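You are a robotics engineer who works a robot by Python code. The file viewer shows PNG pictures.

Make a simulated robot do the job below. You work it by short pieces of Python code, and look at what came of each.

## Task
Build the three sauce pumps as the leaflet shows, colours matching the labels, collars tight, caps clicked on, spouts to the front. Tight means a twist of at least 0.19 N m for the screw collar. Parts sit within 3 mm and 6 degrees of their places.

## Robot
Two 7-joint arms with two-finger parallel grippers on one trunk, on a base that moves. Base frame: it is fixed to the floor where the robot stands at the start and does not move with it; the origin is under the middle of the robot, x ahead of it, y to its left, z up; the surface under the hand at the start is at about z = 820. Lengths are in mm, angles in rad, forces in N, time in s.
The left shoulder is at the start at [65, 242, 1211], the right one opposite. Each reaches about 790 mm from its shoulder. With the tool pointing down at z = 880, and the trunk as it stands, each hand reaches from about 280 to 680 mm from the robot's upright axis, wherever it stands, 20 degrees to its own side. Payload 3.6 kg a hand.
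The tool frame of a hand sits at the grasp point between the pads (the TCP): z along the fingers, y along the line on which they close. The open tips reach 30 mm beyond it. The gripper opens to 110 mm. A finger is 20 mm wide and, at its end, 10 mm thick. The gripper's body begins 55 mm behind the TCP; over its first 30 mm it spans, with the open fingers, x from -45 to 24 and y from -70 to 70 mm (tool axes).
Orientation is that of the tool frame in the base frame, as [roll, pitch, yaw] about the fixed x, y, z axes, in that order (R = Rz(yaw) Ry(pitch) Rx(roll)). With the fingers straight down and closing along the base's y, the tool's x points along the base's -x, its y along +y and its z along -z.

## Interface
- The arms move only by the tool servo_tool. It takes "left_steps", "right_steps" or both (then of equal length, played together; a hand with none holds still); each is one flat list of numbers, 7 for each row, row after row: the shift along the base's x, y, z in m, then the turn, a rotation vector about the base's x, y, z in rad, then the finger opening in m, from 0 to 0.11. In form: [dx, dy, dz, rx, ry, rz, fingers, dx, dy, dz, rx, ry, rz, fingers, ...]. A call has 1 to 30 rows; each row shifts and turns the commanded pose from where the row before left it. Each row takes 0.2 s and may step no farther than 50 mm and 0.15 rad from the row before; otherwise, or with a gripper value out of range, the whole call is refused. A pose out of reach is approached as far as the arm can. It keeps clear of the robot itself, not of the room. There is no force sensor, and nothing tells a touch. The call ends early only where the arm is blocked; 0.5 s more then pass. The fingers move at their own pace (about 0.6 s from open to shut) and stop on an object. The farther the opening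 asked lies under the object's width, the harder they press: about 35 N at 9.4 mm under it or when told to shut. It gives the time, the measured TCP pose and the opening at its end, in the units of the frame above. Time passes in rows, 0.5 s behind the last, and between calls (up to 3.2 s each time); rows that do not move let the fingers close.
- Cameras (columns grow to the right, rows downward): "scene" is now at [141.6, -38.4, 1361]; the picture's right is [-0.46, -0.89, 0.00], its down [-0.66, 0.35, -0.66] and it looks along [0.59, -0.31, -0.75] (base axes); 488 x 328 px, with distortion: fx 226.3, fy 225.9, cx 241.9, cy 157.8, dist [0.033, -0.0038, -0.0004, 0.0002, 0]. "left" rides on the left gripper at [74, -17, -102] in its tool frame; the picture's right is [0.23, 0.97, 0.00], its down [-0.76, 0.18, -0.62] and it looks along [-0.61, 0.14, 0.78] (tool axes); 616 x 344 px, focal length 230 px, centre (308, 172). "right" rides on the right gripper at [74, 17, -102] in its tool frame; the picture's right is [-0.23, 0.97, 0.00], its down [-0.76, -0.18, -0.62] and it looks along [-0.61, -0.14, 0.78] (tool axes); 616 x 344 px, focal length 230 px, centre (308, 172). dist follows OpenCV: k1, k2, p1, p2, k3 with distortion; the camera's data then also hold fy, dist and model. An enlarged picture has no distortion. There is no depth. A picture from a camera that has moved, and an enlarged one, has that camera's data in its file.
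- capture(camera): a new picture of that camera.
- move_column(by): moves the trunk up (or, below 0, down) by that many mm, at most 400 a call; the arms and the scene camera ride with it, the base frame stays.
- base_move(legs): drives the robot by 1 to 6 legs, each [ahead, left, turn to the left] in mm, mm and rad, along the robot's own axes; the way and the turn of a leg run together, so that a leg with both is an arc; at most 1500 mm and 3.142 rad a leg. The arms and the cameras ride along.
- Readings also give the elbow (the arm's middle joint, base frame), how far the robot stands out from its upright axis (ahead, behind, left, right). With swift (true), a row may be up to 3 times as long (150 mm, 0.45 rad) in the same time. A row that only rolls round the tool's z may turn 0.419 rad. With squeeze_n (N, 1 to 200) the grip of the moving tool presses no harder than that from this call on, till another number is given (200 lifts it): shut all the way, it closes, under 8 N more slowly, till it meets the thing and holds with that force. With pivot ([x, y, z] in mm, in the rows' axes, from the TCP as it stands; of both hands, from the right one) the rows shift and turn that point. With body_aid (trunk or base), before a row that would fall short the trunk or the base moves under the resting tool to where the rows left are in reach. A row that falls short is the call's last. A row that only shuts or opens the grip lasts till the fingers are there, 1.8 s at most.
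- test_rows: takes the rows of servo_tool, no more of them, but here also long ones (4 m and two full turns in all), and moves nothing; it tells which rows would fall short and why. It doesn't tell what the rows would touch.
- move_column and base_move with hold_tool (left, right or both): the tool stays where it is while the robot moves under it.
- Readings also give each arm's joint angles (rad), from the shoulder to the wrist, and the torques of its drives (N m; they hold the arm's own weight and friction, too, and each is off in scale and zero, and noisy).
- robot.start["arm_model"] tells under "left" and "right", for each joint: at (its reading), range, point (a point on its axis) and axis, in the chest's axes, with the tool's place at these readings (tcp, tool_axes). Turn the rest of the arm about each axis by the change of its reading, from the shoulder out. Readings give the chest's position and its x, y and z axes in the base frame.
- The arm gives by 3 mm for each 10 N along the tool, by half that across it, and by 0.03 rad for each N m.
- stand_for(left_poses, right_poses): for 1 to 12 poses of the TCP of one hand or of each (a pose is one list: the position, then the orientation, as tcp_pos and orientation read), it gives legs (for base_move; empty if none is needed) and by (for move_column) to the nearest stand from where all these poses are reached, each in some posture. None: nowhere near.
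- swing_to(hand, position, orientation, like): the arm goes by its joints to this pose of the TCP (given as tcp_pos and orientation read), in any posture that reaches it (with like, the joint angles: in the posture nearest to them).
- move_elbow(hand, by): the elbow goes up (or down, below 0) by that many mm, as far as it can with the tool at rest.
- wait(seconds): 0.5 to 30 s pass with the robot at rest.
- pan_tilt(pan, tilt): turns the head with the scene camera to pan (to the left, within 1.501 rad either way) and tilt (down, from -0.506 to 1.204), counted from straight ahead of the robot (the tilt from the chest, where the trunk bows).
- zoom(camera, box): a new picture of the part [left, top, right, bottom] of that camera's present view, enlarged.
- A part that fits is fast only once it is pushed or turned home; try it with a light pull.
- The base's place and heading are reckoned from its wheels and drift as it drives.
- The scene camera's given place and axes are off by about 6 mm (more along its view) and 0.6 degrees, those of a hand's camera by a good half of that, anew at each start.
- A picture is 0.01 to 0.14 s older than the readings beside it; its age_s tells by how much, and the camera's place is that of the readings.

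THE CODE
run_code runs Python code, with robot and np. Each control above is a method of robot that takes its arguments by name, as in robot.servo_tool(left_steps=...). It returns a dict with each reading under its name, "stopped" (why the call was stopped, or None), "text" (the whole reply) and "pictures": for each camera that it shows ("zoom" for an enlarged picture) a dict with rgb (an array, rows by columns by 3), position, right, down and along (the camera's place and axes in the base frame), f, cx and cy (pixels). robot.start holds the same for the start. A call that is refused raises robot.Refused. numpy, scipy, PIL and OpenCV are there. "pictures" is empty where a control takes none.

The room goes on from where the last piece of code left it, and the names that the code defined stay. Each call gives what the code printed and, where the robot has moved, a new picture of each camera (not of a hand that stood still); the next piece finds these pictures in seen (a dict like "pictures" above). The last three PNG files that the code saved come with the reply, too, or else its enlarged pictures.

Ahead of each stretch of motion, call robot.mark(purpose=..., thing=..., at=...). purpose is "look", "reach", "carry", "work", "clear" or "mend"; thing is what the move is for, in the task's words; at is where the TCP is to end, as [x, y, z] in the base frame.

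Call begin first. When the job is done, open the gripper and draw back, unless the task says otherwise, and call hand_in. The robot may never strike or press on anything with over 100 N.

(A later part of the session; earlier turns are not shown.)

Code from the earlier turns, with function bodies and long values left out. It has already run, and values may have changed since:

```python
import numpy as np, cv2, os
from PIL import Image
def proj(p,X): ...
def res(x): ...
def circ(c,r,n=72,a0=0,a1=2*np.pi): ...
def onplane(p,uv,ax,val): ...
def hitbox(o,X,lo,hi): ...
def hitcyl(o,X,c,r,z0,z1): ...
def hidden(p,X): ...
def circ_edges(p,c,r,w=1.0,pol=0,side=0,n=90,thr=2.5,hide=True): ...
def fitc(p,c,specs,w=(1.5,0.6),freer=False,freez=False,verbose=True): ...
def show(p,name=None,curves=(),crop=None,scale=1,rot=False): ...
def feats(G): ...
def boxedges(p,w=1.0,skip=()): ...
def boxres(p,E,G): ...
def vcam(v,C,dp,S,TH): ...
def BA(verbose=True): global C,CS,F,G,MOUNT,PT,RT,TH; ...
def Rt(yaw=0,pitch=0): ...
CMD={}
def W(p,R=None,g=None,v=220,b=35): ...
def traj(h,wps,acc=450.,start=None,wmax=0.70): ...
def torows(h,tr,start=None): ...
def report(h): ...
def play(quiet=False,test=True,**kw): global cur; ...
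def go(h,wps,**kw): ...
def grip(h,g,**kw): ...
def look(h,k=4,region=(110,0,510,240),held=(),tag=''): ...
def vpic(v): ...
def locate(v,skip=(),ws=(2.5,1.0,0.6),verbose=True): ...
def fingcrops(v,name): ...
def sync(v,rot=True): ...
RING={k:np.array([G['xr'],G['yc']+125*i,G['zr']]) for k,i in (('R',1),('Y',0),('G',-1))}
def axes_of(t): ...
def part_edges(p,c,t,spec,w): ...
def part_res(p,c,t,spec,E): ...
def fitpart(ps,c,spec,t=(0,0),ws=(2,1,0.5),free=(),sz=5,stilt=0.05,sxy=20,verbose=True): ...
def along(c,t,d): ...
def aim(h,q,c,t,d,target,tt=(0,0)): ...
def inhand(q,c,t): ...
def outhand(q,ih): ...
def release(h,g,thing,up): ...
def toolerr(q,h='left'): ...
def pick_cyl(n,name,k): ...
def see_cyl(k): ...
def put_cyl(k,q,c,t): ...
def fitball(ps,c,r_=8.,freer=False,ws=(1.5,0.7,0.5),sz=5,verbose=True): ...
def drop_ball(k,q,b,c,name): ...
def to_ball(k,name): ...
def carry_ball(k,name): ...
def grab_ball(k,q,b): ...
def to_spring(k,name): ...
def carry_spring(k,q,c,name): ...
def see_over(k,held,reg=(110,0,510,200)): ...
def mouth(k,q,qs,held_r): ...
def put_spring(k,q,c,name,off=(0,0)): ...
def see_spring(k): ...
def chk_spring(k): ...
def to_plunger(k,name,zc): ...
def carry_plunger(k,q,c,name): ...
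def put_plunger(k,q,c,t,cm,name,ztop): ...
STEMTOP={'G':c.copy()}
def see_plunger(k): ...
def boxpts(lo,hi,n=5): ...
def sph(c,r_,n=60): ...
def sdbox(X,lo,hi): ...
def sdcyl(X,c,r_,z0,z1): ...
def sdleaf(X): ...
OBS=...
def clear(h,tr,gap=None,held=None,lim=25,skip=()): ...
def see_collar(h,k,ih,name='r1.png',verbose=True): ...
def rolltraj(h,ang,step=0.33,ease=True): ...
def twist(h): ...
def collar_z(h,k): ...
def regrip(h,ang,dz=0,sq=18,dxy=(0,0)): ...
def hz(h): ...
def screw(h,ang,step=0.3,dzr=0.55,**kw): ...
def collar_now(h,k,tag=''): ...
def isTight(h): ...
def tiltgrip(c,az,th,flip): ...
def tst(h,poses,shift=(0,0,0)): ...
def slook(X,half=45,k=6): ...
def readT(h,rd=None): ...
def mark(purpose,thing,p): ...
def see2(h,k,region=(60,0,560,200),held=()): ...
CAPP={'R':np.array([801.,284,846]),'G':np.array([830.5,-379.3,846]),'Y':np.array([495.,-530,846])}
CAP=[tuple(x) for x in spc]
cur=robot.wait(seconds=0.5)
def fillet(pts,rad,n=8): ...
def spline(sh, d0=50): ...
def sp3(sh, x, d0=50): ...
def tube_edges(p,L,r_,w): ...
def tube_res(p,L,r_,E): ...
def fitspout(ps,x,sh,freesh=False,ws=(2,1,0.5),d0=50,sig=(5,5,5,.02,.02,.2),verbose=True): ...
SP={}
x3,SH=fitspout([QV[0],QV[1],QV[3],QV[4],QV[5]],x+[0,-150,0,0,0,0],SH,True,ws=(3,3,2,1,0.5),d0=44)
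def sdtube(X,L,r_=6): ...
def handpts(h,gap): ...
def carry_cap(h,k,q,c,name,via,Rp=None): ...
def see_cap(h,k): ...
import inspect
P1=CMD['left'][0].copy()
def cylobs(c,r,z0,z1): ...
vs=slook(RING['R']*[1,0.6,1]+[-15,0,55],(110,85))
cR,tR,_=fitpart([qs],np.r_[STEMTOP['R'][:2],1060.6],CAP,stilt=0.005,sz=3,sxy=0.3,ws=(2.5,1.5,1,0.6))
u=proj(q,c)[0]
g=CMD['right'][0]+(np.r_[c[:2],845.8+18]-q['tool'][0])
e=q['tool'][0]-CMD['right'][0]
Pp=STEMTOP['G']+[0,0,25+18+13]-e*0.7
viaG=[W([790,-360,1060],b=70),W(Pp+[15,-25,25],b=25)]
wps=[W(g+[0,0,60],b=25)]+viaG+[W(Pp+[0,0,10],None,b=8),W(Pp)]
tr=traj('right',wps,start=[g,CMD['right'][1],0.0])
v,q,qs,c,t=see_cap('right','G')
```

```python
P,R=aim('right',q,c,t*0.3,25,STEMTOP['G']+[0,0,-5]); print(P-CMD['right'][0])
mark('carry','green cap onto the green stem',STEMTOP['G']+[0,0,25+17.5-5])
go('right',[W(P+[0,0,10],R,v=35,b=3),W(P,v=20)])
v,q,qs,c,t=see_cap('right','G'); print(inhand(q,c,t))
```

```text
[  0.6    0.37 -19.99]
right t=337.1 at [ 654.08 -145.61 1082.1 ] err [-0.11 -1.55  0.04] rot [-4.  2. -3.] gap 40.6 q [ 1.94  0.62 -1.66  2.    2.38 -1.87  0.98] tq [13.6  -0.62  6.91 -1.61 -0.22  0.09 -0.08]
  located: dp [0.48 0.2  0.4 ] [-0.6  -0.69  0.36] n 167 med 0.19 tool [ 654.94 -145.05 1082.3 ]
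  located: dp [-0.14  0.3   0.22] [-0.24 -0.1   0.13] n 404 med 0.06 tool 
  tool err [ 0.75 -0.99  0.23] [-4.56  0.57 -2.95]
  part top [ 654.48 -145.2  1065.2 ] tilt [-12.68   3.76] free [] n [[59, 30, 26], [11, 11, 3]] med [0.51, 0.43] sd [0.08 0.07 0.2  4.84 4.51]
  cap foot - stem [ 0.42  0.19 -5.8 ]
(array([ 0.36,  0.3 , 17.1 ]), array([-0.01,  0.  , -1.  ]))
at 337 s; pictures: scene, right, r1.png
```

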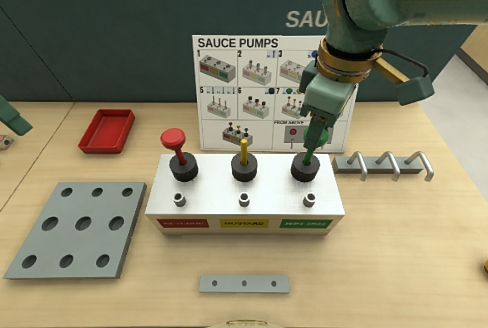

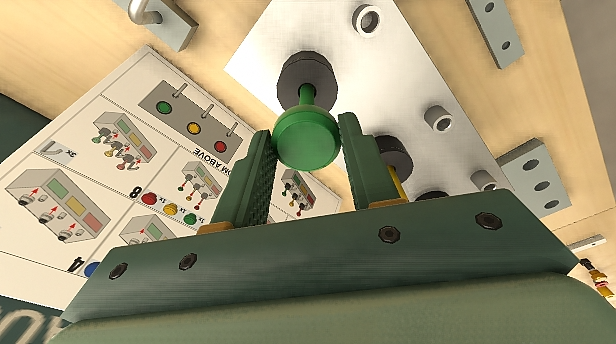

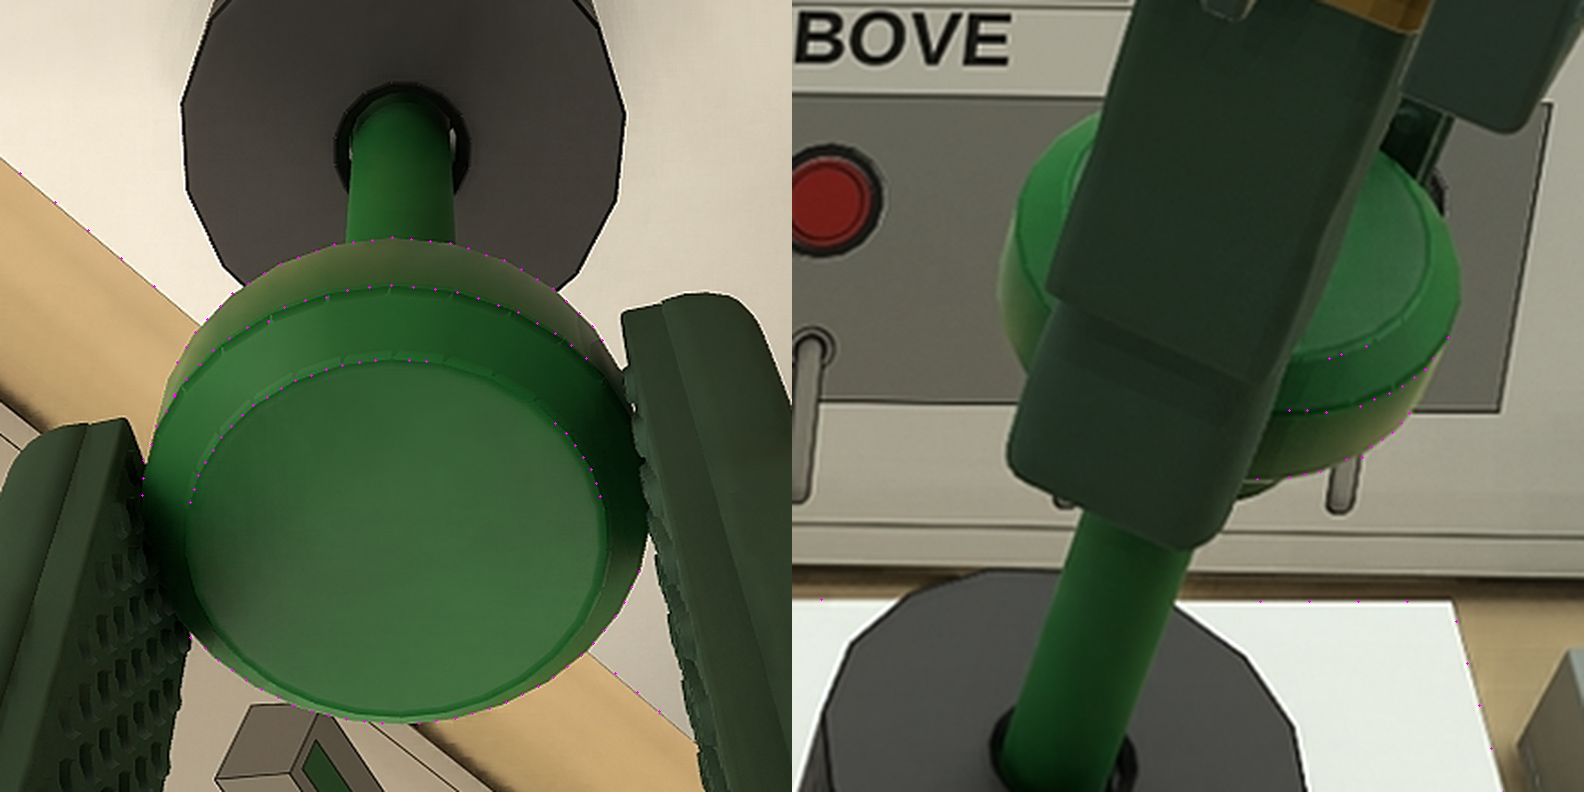

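```python
mark('work','press the green cap on until it clicks',STEMTOP['G']+[0,0,25+17.2-11])
Pn=CMD['right'][0].copy()
go('right',[W(Pn+[-0.3,-0.2,-13],v=18)])
v,q,qs,c,t=see_cap('right','G'); print(inhand(q,c,t))
```

```text
right t=338.2 at [ 652.47 -145.65 1078.7 ] err [-1.42 -1.39  9.64] rot [-5. -3. -3.] gap 40.6 q [ 1.93  0.62 -1.66  2.01  2.36 -1.86  0.98] tq [ 7.21 -1.44  1.34 -0.26 -0.18  0.28 -0.06]
  located: dp [ 0.89  1.22 -0.74] [-0.27 -0.95  0.76] n 171 med 0.19 tool [ 653.55 -144.62 1078.09]
  located: dp [-0.09  0.35  0.13] [-0.48 -0.15  0.09] n 401 med 0.08 tool 
  tool err [-0.34 -0.36  9.03] [-5.94 -3.74 -3.06]
  part top [ 653.17 -144.76 1061.03] tilt [-19.92   3.9 ] free [] n [[58, 30, 25], [7, 12, 0]] med [0.54, 0.24] sd [0.08 0.07 0.21 4.71 4.64]
  cap foot - stem [-0.89  0.45 -9.97]
(array([ 0.33,  0.31, 17.06]), array([-0.02,  0.  , -1.  ]))
at 338 s; pictures: scene, right, r1.png
```

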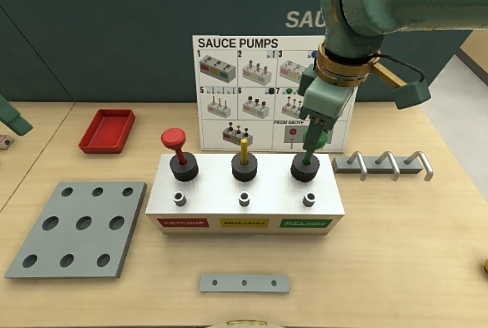

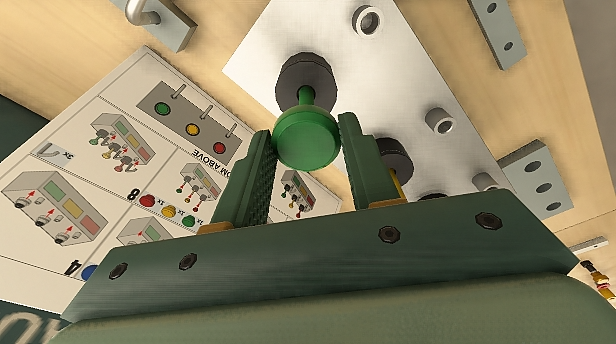

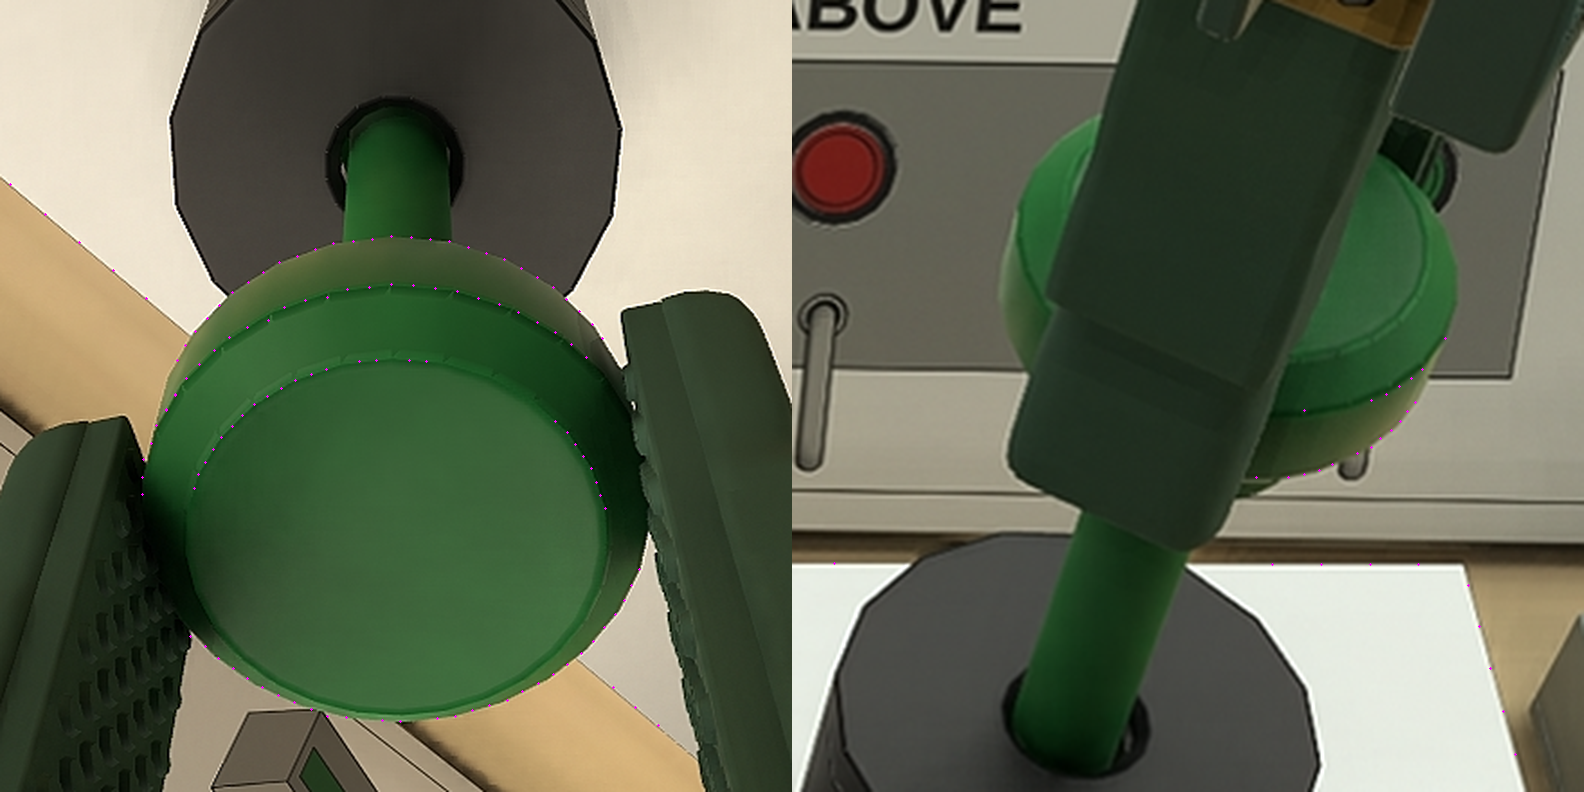

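```python
mark('work','light pull on the green cap',STEMTOP['G']+[0,0,25+17.2+17])
go('right',[W(Pn+[-0.3,-0.2,22.8],v=45)])
v,q,qs,c,t=see_cap('right','G'); print(inhand(q,c,t))
u=proj(qs,STEMTOP['G'])[0]
im=show({**qs,'dots':[]},crop=(u[0]-60,u[1]-60,u[0]+60,u[1]+60),scale=6)
Image.fromarray(np.clip((im/255.)**0.6*255,0,255).astype(np.uint8)).save('r2.png')
```

```text
right t=339.6 at [ 653.45 -147.18 1105.  ] err [-0.44 -2.92  0.14] rot [-5.  3. -4.] gap 40.6 q [ 2.    0.61 -1.65  1.99  2.45 -1.9   0.98] tq [14.06 -0.83  6.79 -2.22 -0.07 -0.08 -0.07]
  located: dp [0.24 1.09 0.48] [-0.16 -0.52  1.55] n 198 med 0.17 tool [ 654.71 -145.07 1105.32]
  located: dp [-0.15  0.33  0.14] [-0.47 -0.08  0.04] n 404 med 0.08 tool 
  tool err [ 0.82 -0.82  0.45] [-4.63  2.02 -3.36]
  part top [ 654.17 -145.31 1088.55] tilt [-24.19   8.32] free [] n [[59, 30, 25], [12, 7, 3]] med [0.51, 0.4] sd [0.08 0.07 0.19 4.49 4.34]
  cap foot - stem [-0.   -0.2  17.55]
(array([ 0.46,  0.3 , 16.77]), array([-0.02,  0.01, -1.  ]))
at 340 s; pictures: scene, right, r1.png, r2.png
```

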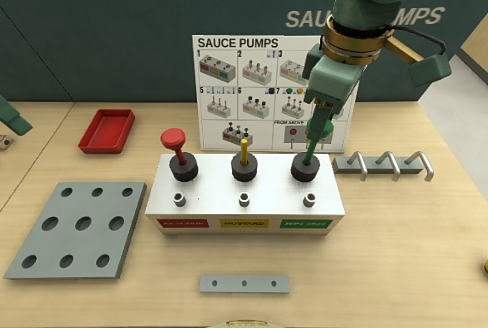

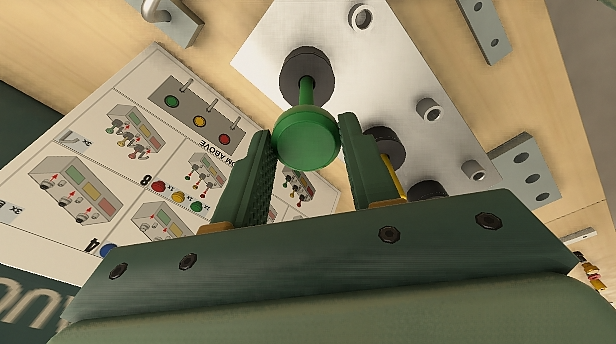

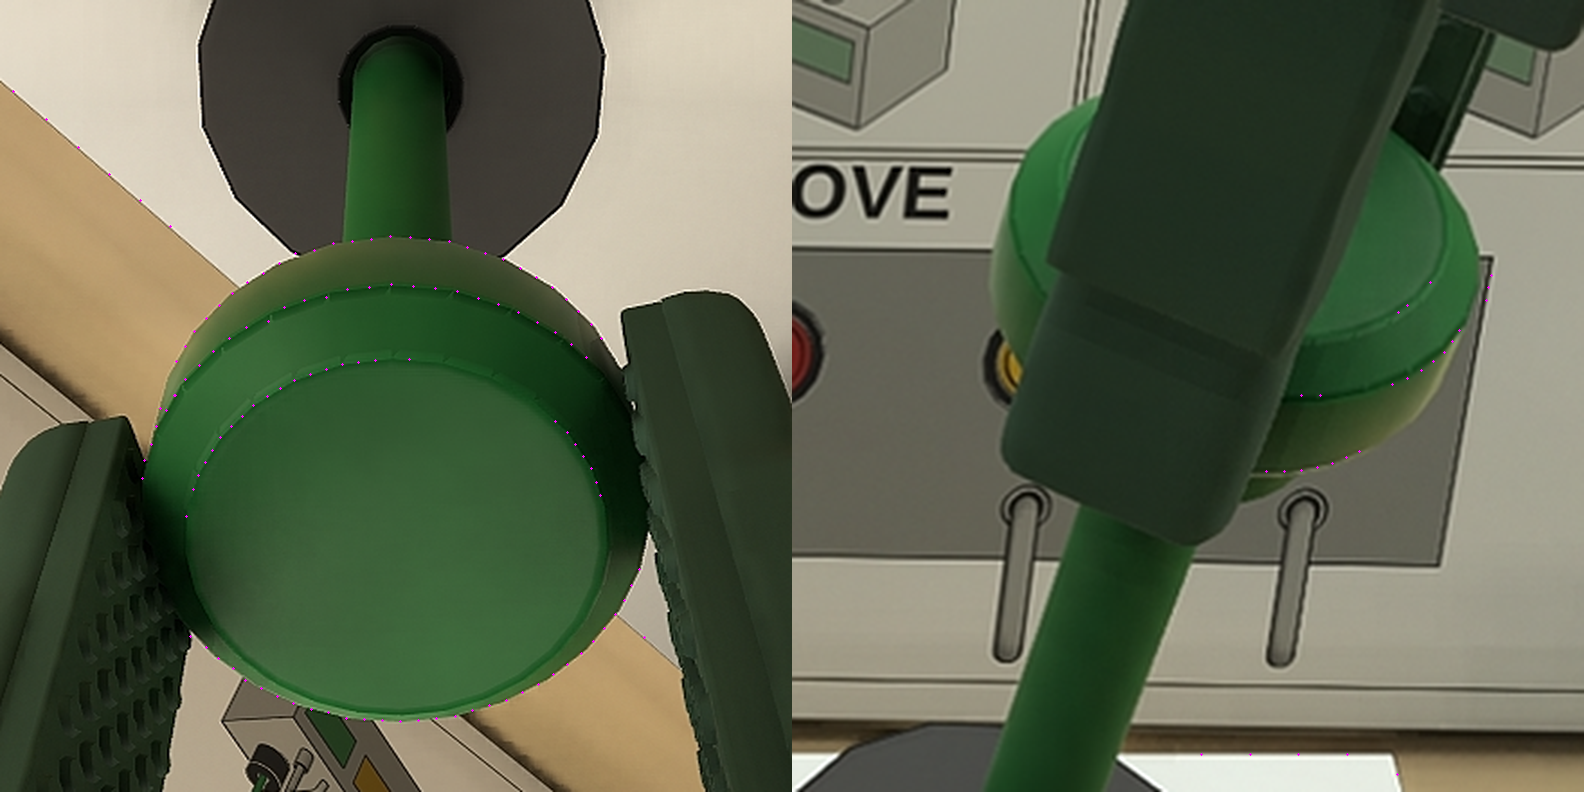

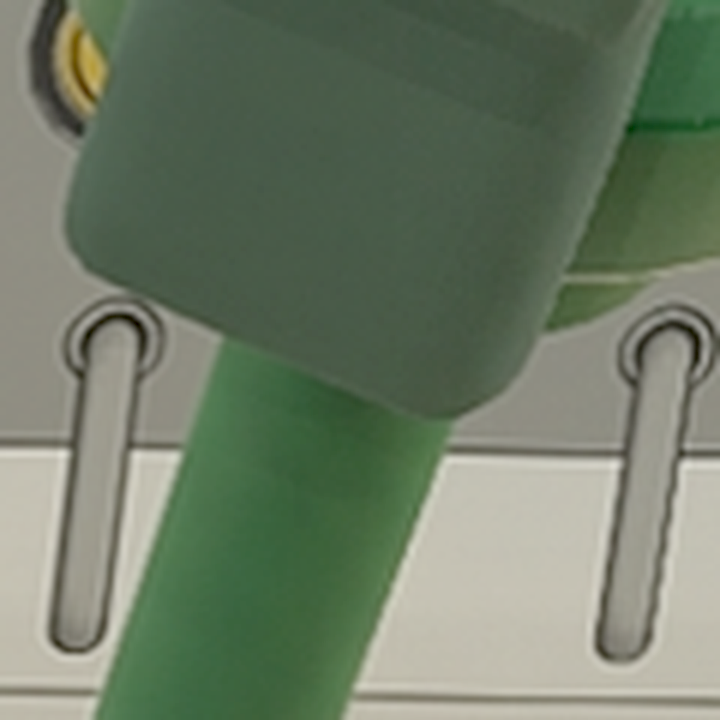

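```python
OBS['topG']=cylobs(STEMTOP['G'],21,1035,1061)
RY=Rt(2.7); RS=Rt(np.pi)
Pc=CMD['right'][0]
pl=[(Pc+[0,0,20],Rt(1.0)),([560,-380,1080],Rt(1.9)),([493,-531,905],RY),([493,-531,864],RY),([560,-350,1100],RY),([653,-20,1115],RY),([653,-20,1070],RY),([653,-20,1125],RY),([700,-250,1120],Rt(2.95)),([745,-306,960],RS),([745,-306,905],RS),([745,-306,990],RS),([600,-250,1130],RS),([580,104,1110],RS),([580,104,1025],RS),([580,104,1100],RS),([745,-456,905],RS),([580,-146,1025],RS),([580,-20,1025],RS)]
print(tst('right',pl))
print(cur['text'])
```

```text
every row is in reach
time_s: 339.6
left_tcp_pos: [722.4, 64.6, 1127.9]
left_orientation: [-3.141, -0.002, -0.766]
left_finger_gap: 62.0
left_joint angles: [1.822, 1.29, -1.354, 2.012, 2.634, -2.361, -1.869]
left_joint torques: [9.53, 0.36, 6.55, -2.23, -0.09, -0.21, 0.2]
left_elbow: [583.1, 303.9, 1231.2]
right_tcp_pos: [542.3, -391.7, 1105.0]
right_orientation: [3.14, -0.003, -2.55]
right_finger_gap: 40.6
right_joint angles: [2.004, 0.613, -1.651, 1.986, 2.452, -1.897, 0.977]
right_joint torques: [14.06, -0.83, 6.79, -2.22, -0.07, -0.08, -0.07]
right_elbow: [355.8, -613.5, 1291.1]
right joints allow a turn about the tool's z of: [2.793, -4.712]
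trunk travel left (down, up): [-326.0, 437.0]
robot x, y, heading: [212.6, -118.3, -0.404]
stands out: [497.0, 279.0, 602.0, 459.0]
chest position: [255.1, -135.1, 1213.1]
chest axes: [[0.9129, -0.3885, -0.1252], [0.3916, 0.9202, -0.0001], [0.1152, -0.049, 0.9921]]
head pan, tilt: [-0.002, 0.932]
at 340 s; pictures: scene
```

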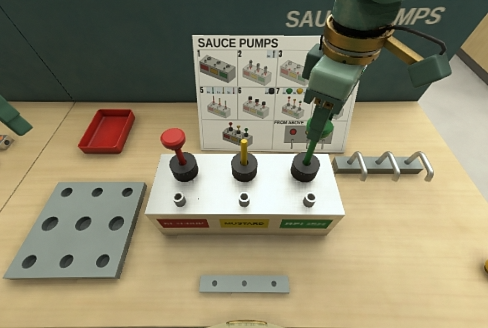

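```python
mark('work','set the green plunger with its cap back down',STEMTOP['G']+[0,0,25+17.2-10])
P0=CMD['right'][0].copy()
go('right',[W(P0+[-0.3,0,-18],v=60,b=4),W(P0+[-0.4,0,-27.5],v=25)])
P1=CMD['right'][0].copy(); R1=CMD['right'][1]
PY=np.r_[CAPP['Y'][:2],905]+[0,2.5,0]
wps=[W(P1+[0,0,45],g=0.062,b=25),W([570,-340,1100],Rt(1.8),g=0.062,b=90),W(PY+[0,0,40],RY,g=0.062,b=30),W(PY,RY,g=0.062)]
tr=traj('right',wps); clear('right',tr,lim=25)
mark('clear','green cap',P1+[0,0,45])
grip('right',0.062,quiet=True)
mark('reach','yellow cap',np.r_[CAPP['Y'][:2],863.8])
play(right=tr)
v=look('right',region=(160,0,460,220),tag='yellow cap'); q=vpic(v)
c,t,_=fitpart([q],np.r_[CAPP['Y'][:2],845.8],CAP,stilt=0.002,sz=0.7,ws=(6,4,3,2,1,0.6)); print(q['tool'][0],toolerr(q,'right'))
u=proj(q,c)[0]; show(q,'r2.png',crop=(u[0]-250,u[1]-200,u[0]+250,u[1]+200),scale=2)
vs=slook(RING['G']*[1,0.6,1]+[-15,0,55],(110,85)); vs['occ']=[(RING[j],28,943,985) for j in RING]+[(RING[j],7,955,1047) for j in RING]; qs=locate(vs,skip=['ri','ro']); qs['occ']=[]
cG,tG,_=fitpart([qs],np.r_[STEMTOP['G'][:2],1060.6],CAP,stilt=0.005,sz=3,sxy=0.3,ws=(2.5,1.5,1,0.6))
u=proj(qs,cG-[0,0,40])[0]; show(qs,'r1.png',crop=(u[0]-200,u[1]-200,u[0]+200,u[1]+200),scale=2)
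```

```text
right t=340.8 at [ 654.37 -144.5  1077.5 ] err [ 0.88 -0.25  0.14] rot [-5. -0. -4.] gap 40.6 q [ 1.94  0.62 -1.66  2.02  2.36 -1.85  0.98] tq [14.06 -0.54  6.71 -1.25  0.05 -0.06 -0.06]
  clearance 17 rows {('fing', 'topG'): (8.8, 0)}
right t=345.2 at [ 492.72 -529.02  906.2 ] err [-0.06  0.02  1.2 ] rot [-1.  0.  1.] gap 62.4 q [ 1.76  1.94 -2.02  2.14  1.77 -1.5  -2.02] tq [ 1.58  0.06  6.23  1.21 -0.11 -0.06 -0.03]
  part top [ 493.11 -530.77  847.18] tilt [-0.25 -0.78] free [] n [[77, 28, 30]] med [0.35] sd [0.07 0.06 0.2  1.91 1.9 ]
[ 493.15 -528.79  905.93] (array([0.38, 0.25, 0.93]), array([-0.,  0.,  0.]))
  located: dp [-0.11  0.35  0.24] [-0.42 -0.13  0.09] n 401 med 0.07 tool 
  part top [ 653.87 -145.91 1059.68] tilt [0.08 3.08] free [] n [[71, 33, 19]] med [0.26] sd [0.26 0.14 0.31 4.33 4.08]
at 345 s; pictures: scene, right, r2.png, r1.png
```

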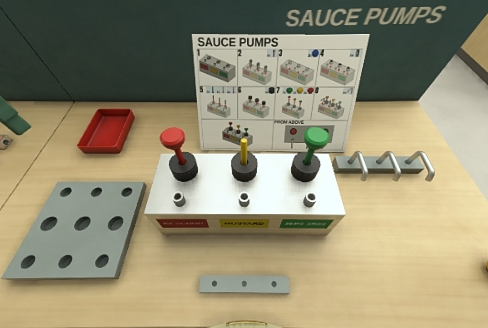

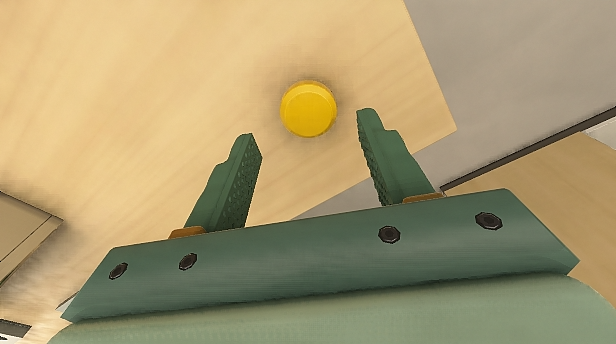

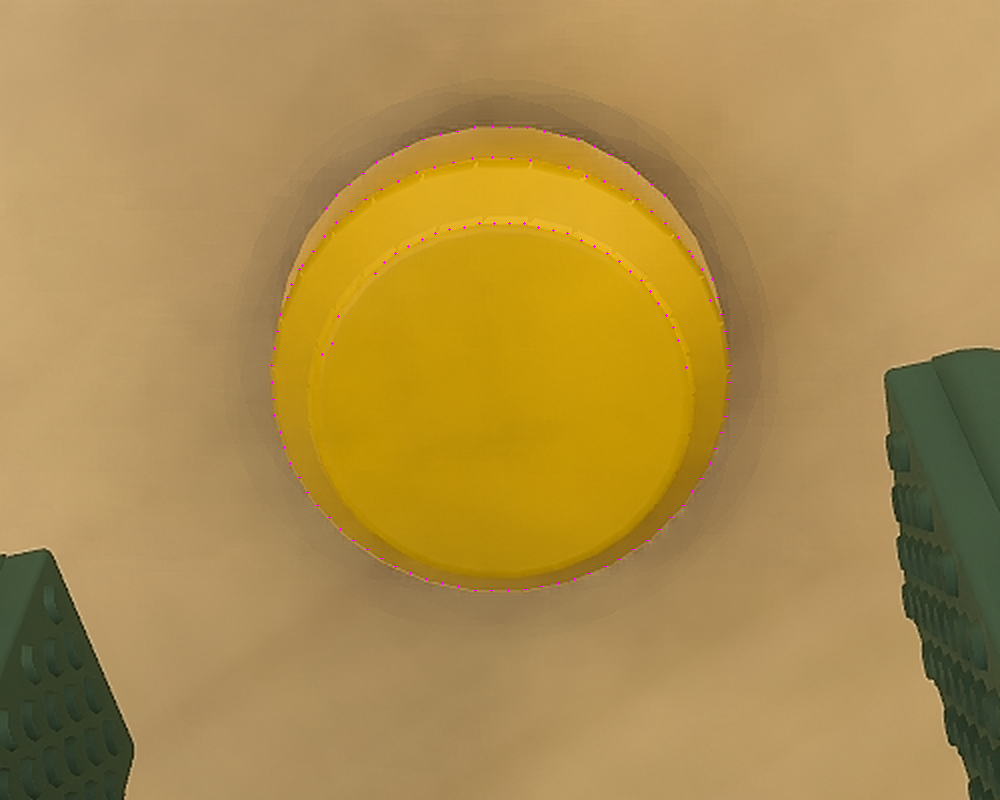

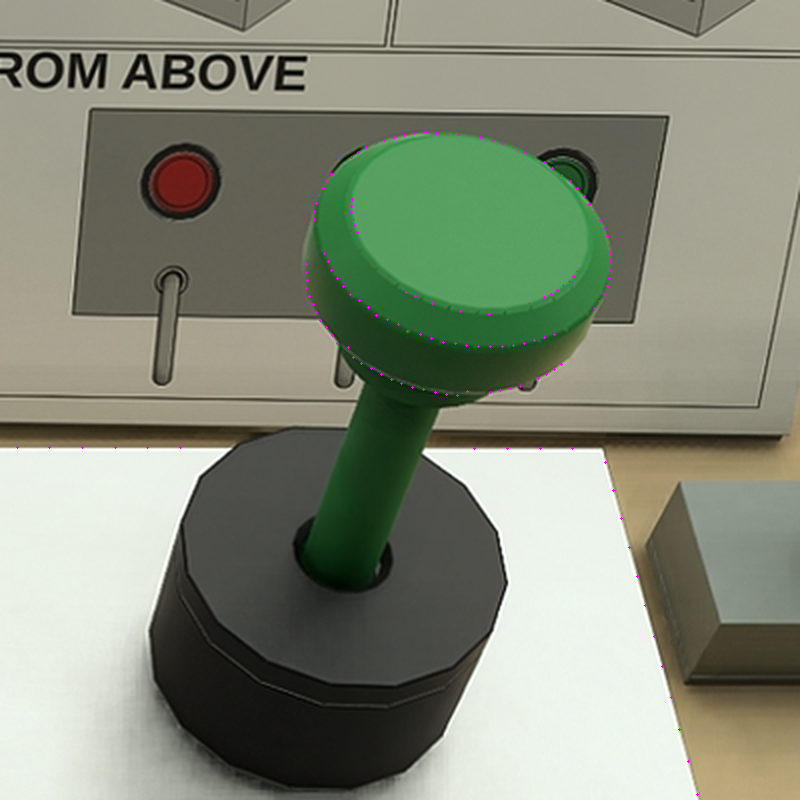

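```python
g=CMD['right'][0]+(np.r_[c[:2],845.8+18]-q['tool'][0])
Pp=STEMTOP['Y']+[0,0,25+18+13]
viaY=[W([560,-300,1100],b=90),W(Pp+[-20,-35,25],b=25)]
wps=[W(g+[0,0,60],b=25)]+viaY+[W(Pp+[0,0,10],None,b=8),W(Pp)]
tr=traj('right',wps,start=[g,CMD['right'][1],0.0]); clear('right',tr,gap=42,held=np.r_[circ([0,0,20],21,16),circ([0,0,43],13,16),[[0,0,43]]],skip=('table',),lim=40)
print(tst('right',[(x[0],x[1]) for x in [[g,CMD['right'][1]]]+tr]))
print(len(tr))
```

```text
clearance 18 rows {('fing', 'topG'): (26.6, 12), ('held', 'topG'): (21.6, 13), ('held', 'stemY'): (12.0, 17), ('fing', 'stemY'): (29.0, 17)}
every row is in reach
18
at 345 s; pictures: scene
```

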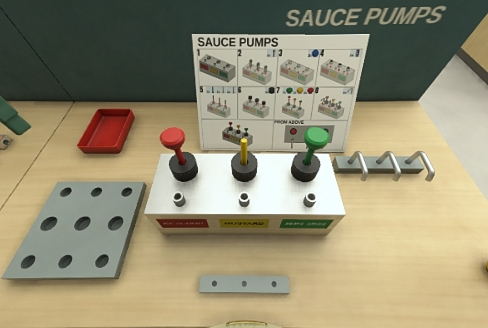

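```python
viaY=[W([545,-290,1115],b=90),W(Pp+[-25,-30,27],b=25)]
carry_cap('right','Y',q,c,'yellow cap',viaY)
v,q,qs,c,t=see_cap('right','Y'); print(inhand(q,c,t))
```

```text
right t=347.4 at [ 493.13 -533.3   862.8 ] err [ 0.4  -2.28 -0.07] rot [-1.  0.  1.] gap 40.5 q [ 1.73  1.87 -2.14  2.06  1.65 -1.31 -2.07] tq [ 2.28  0.17  6.08  1.2  -0.01  0.05 -0.06]
  clearance 18 rows {('held', 'stemY'): (11.4, 17)}
right t=351.6 at [ 653.47  -20.89 1102.5 ] err [ 0.22 -0.51  1.15] rot [-1.  0.  1.] gap 40.5 q [ 1.9   0.23 -1.54  1.74  2.42 -1.97 -0.53] tq [14.37  1.58  6.93 -1.36 -0.01  0.02 -0.08]
  located: dp [-0.54  0.48 -0.51] [-0.26 -0.58 -0.81] n 108 med 0.33 tool [ 652.67  -20.85 1101.95]
  located: dp [-0.02  0.33  0.21] [-0.51 -0.08 -0.17] n 442 med 0.07 tool 
  tool err [-0.58 -0.47  0.6 ] [-1.02  1.56  0.1 ]
  part top [ 652.23  -20.85 1085.19] tilt [-10.46  -2.57] free [] n [[55, 27, 32], [25, 6, 18]] med [0.61, 0.47] sd [0.05 0.05 0.11 4.32 4.09]
  cap foot - stem [-1.21 -0.9  14.19]
(array([-0.38,  0.16, 16.76]), array([-0.01, -0.01, -1.  ]))
at 352 s; pictures: scene, right, r1.png
```

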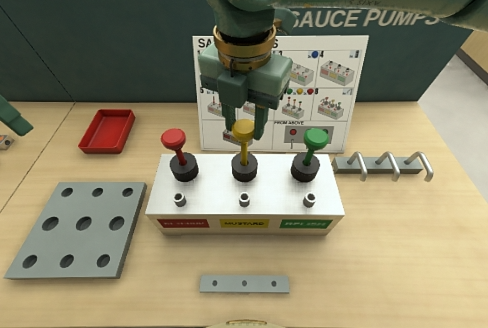

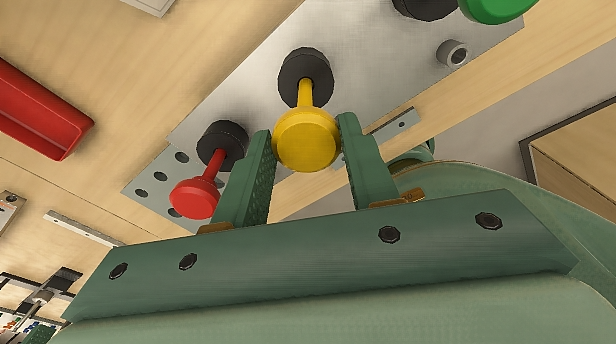

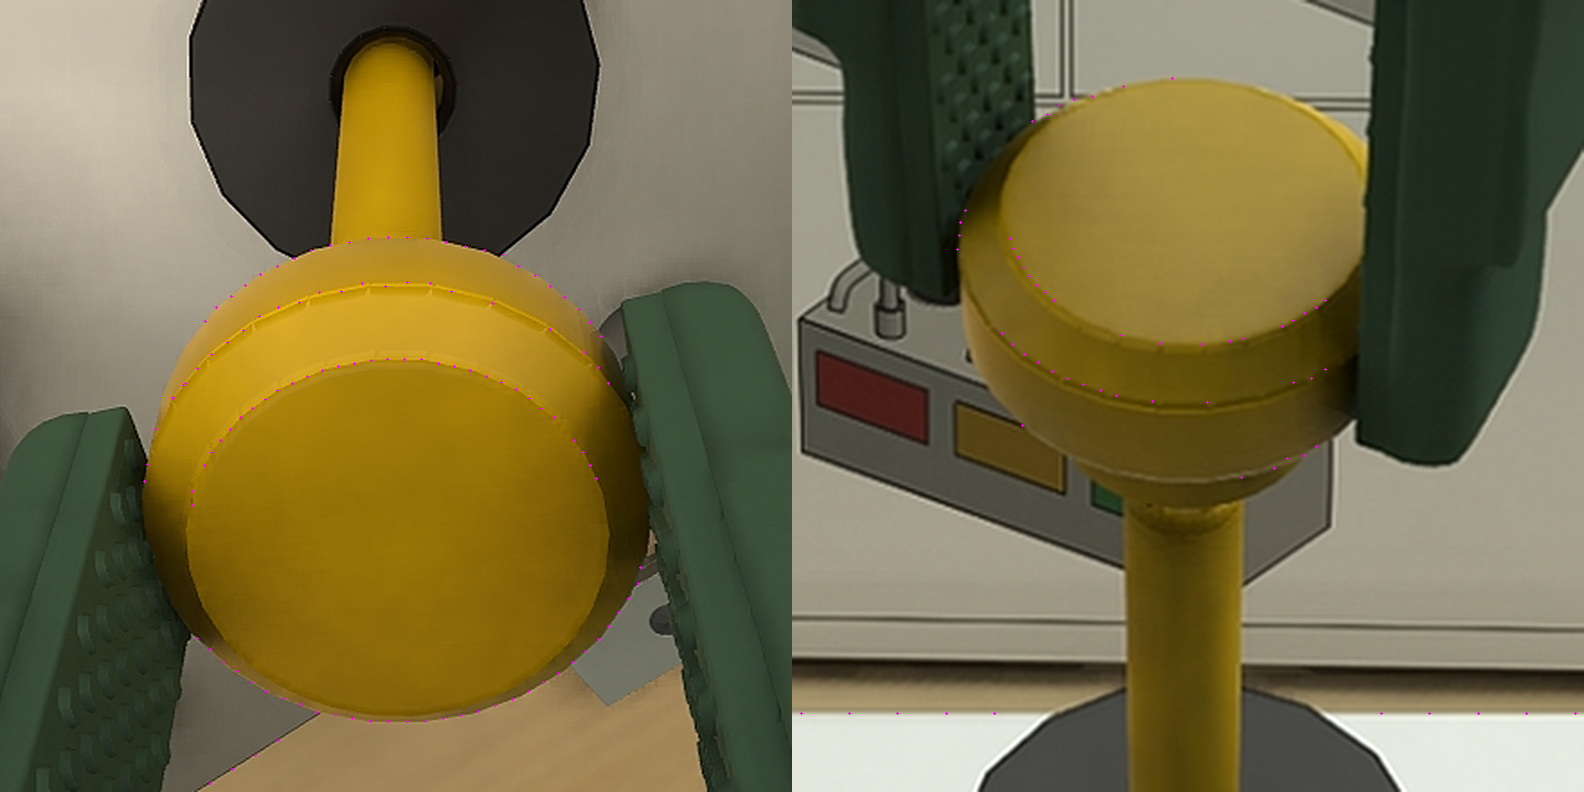

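```python
P,R=aim('right',q,c,t*0.3,25,STEMTOP['Y']+[-0.2,-0.1,-5]); print(P-CMD['right'][0])
mark('carry','yellow cap onto the yellow stem',STEMTOP['Y']+[0,0,25+17-5])
go('right',[W(P+[0,0,10],R,v=35,b=3),W(P,v=20)])
v,q,qs,c,t=see_cap('right','Y'); print(inhand(q,c,t))
```

```text
[  1.09   0.49 -19.19]
right t=353.0 at [ 654.7   -21.23 1082.9 ] err [ 0.37 -1.34  0.74] rot [-4. -1.  1.] gap 40.5 q [ 1.85  0.23 -1.55  1.75  2.37 -1.95 -0.53] tq [14.35  1.18  7.21 -1.1   0.02  0.04 -0.01]
  located: dp [-0.96  0.43 -0.25] [-0.38 -0.33 -0.18] n 109 med 0.37 tool [ 653.81  -21.23 1082.87]
  located: dp [-0.08  0.36  0.19] [-0.5  -0.07 -0.14] n 436 med 0.07 tool 
  tool err [-0.52 -1.33  0.7 ] [-4.25  0.06 -0.4 ]
  part top [ 653.42  -21.26 1066.2 ] tilt [-12.95  -3.08] free [] n [[54, 27, 31], [29, 6, 25]] med [0.64, 0.43] sd [0.04 0.05 0.11 4.53 4.29]
  cap foot - stem [-0.01 -1.37 -4.8 ]
(array([-0.34,  0.17, 16.66]), array([-0.01, -0.01, -1.  ]))
at 353 s; pictures: scene, right, r1.png
```

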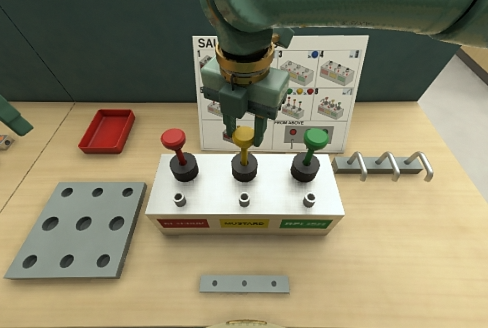

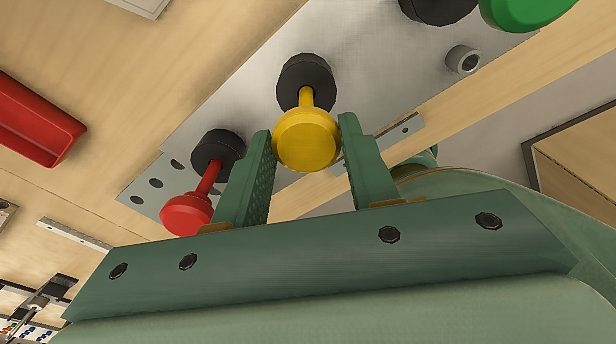

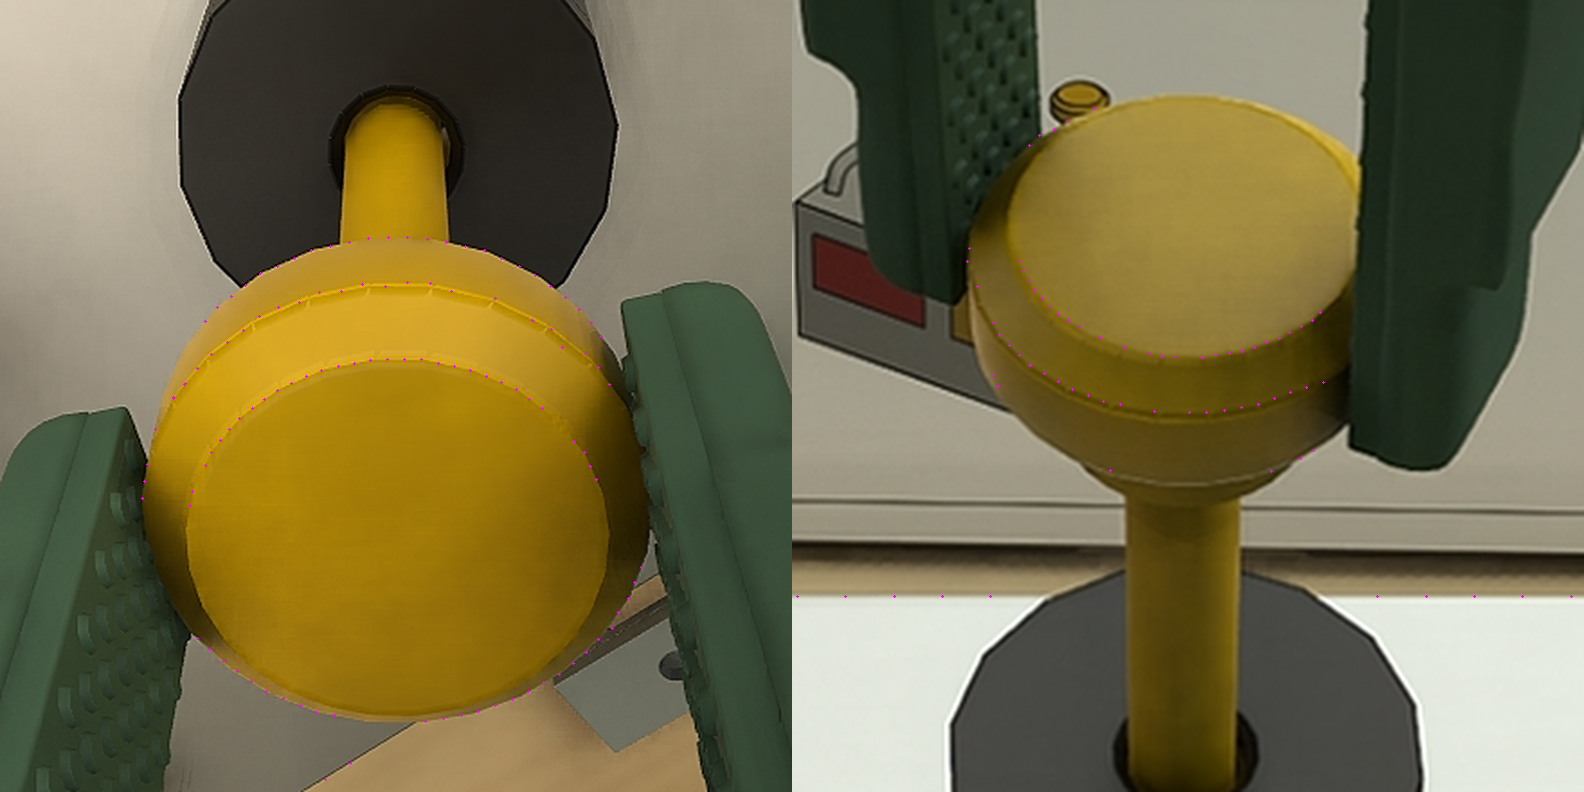

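```python
mark('work','press the yellow cap on until it clicks',STEMTOP['Y']+[0,0,25+16.7-11])
Pn=CMD['right'][0].copy()
go('right',[W(Pn+[0.2,0.6,-14],v=18)])
v,q,qs,c,t=see_cap('right','Y'); print(inhand(q,c,t))
```

```text
right t=354.4 at [ 654.35  -21.17 1076.2 ] err [-0.19 -1.87  8.04] rot [-3. -2. -0.] gap 40.5 q [ 1.84  0.22 -1.55  1.75  2.35 -1.94 -0.54] tq [ 7.82 -1.1   0.45 -0.58 -0.05  0.25  0.  ]
  located: dp [-0.96  1.15  0.6 ] [ 0.27 -0.25  0.04] n 107 med 0.27 tool [ 654.23  -20.25 1076.88]
  located: dp [-0.09  0.4   0.19] [-0.6  -0.1  -0.09] n 442 med 0.07 tool 
  tool err [-0.31 -0.96  8.72] [-4.44 -1.55 -0.86]
  part top [ 653.85  -20.28 1060.25] tilt [-12.98 -11.84] free [] n [[48, 28, 32], [27, 5, 26]] med [0.6, 0.36] sd [0.04 0.05 0.1  4.51 4.5 ]
  cap foot - stem [  0.64  -0.39 -10.75]
(array([-0.35,  0.17, 16.64]), array([-0.01, -0.01, -1.  ]))
at 354 s; pictures: scene, right, r1.png
```

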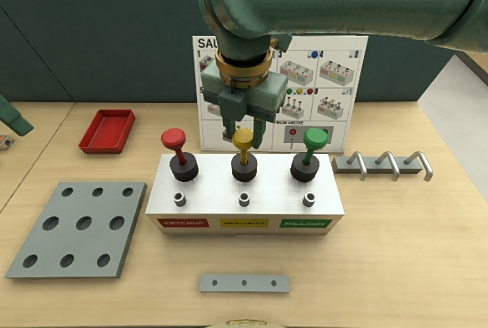

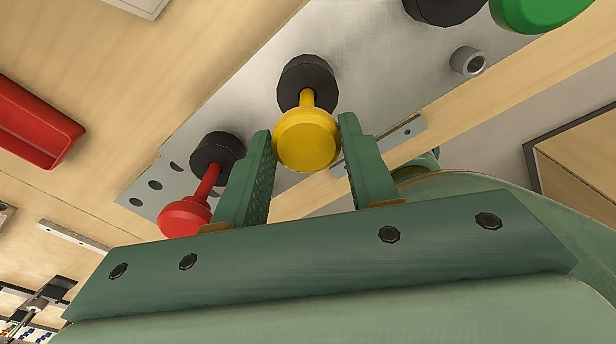

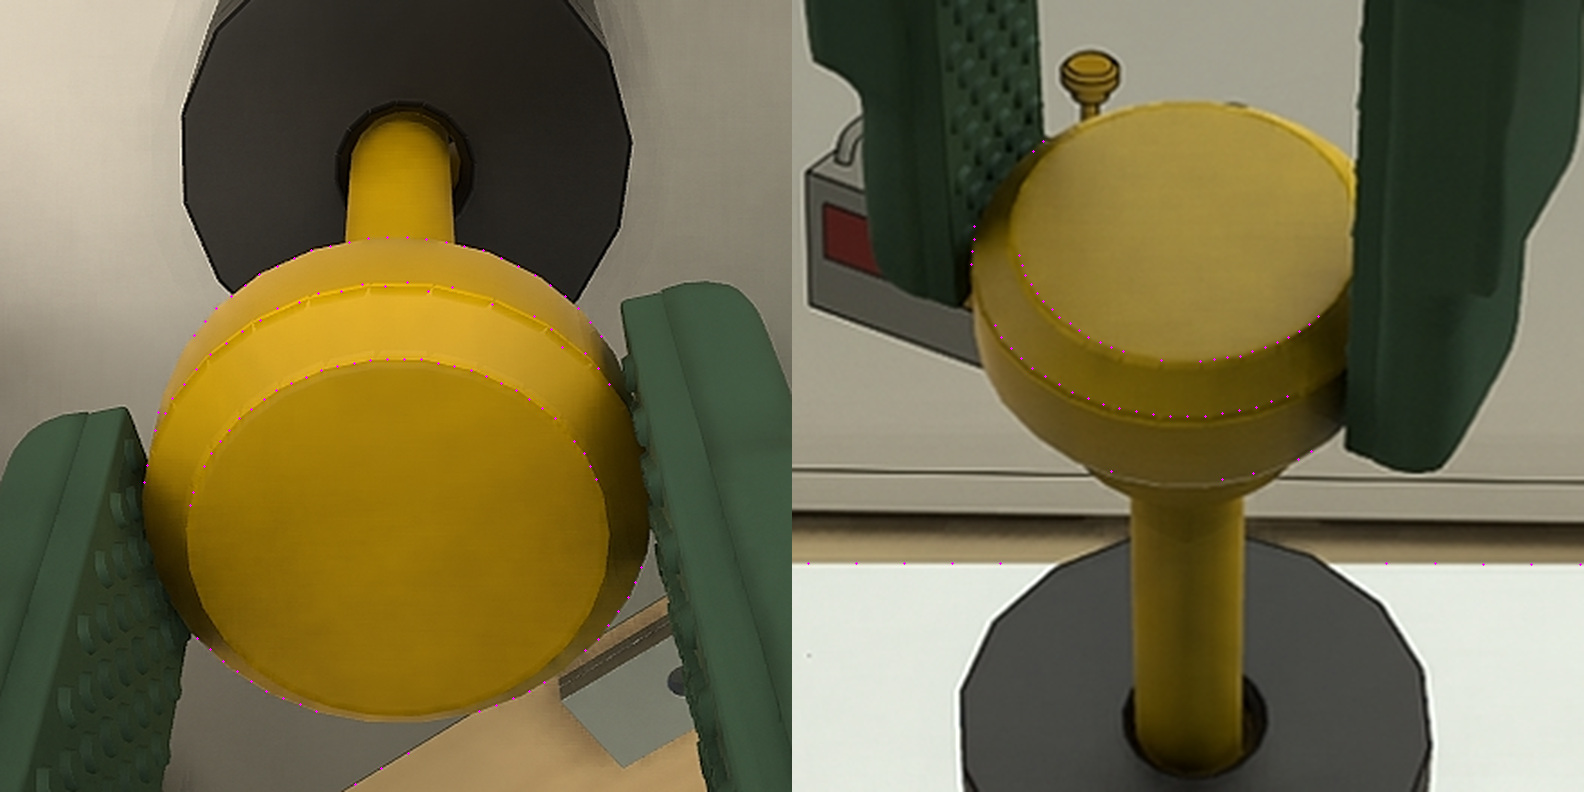

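```python
mark('work','light pull on the yellow cap',STEMTOP['Y']+[0,0,25+16.7+17])
go('right',[W(Pn+[0.2,0.6,21.3],v=45)])
v,q,qs,c,t=see_cap('right','Y'); print(inhand(q,c,t))
u=proj(qs,STEMTOP['Y'])[0]
im=show({**qs,'dots':[]},crop=(u[0]-60,u[1]-60,u[0]+60,u[1]+60),scale=6)
Image.fromarray(np.clip((im/255.)**0.6*255,0,255).astype(np.uint8)).save('r2.png')
print(SP,SH)
```

```text
right t=355.9 at [ 654.44  -19.61 1104.6 ] err [-0.1  -0.31  1.14] rot [-4. -1.  1.] gap 40.5 q [ 1.91  0.22 -1.53  1.73  2.44 -1.99 -0.52] tq [14.48  1.3   7.03 -1.27 -0.04  0.15  0.03]
  located: dp [-0.37 -0.25  0.04] [-0.79 -0.47 -0.98] n 110 med 0.30 tool [ 654.48  -20.32 1104.23]
  located: dp [-0.06  0.41  0.1 ] [-0.55 -0.08 -0.12] n 440 med 0.07 tool 
  tool err [-0.05 -1.02  0.77] [-5.45 -0.6  -0.2 ]
  part top [ 653.99  -20.31 1087.32] tilt [-8.59 -2.35] free [] n [[55, 28, 31], [27, 12, 9]] med [0.59, 0.42] sd [0.05 0.05 0.09 4.6  3.6 ]
  cap foot - stem [ 0.54 -0.31 16.31]
(array([-0.46,  0.16, 16.91]), array([-0., -0., -1.]))
{3: array([ 745.05, -455.75,  899.9 ,    0.01,   -0.03,   -0.  ]), 2: array([ 745.09, -380.83,  900.  ,    0.  ,   -0.04,   -0.  ]), 1: array([ 745.19, -305.8 ,  899.92,   -0.  ,   -0.04,   -0.  ])} [ 62.46  -2.    70.53 -22.44  14.21  13.52   5.87]
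at 356 s; pictures: scene, right, r1.png, r2.png
```

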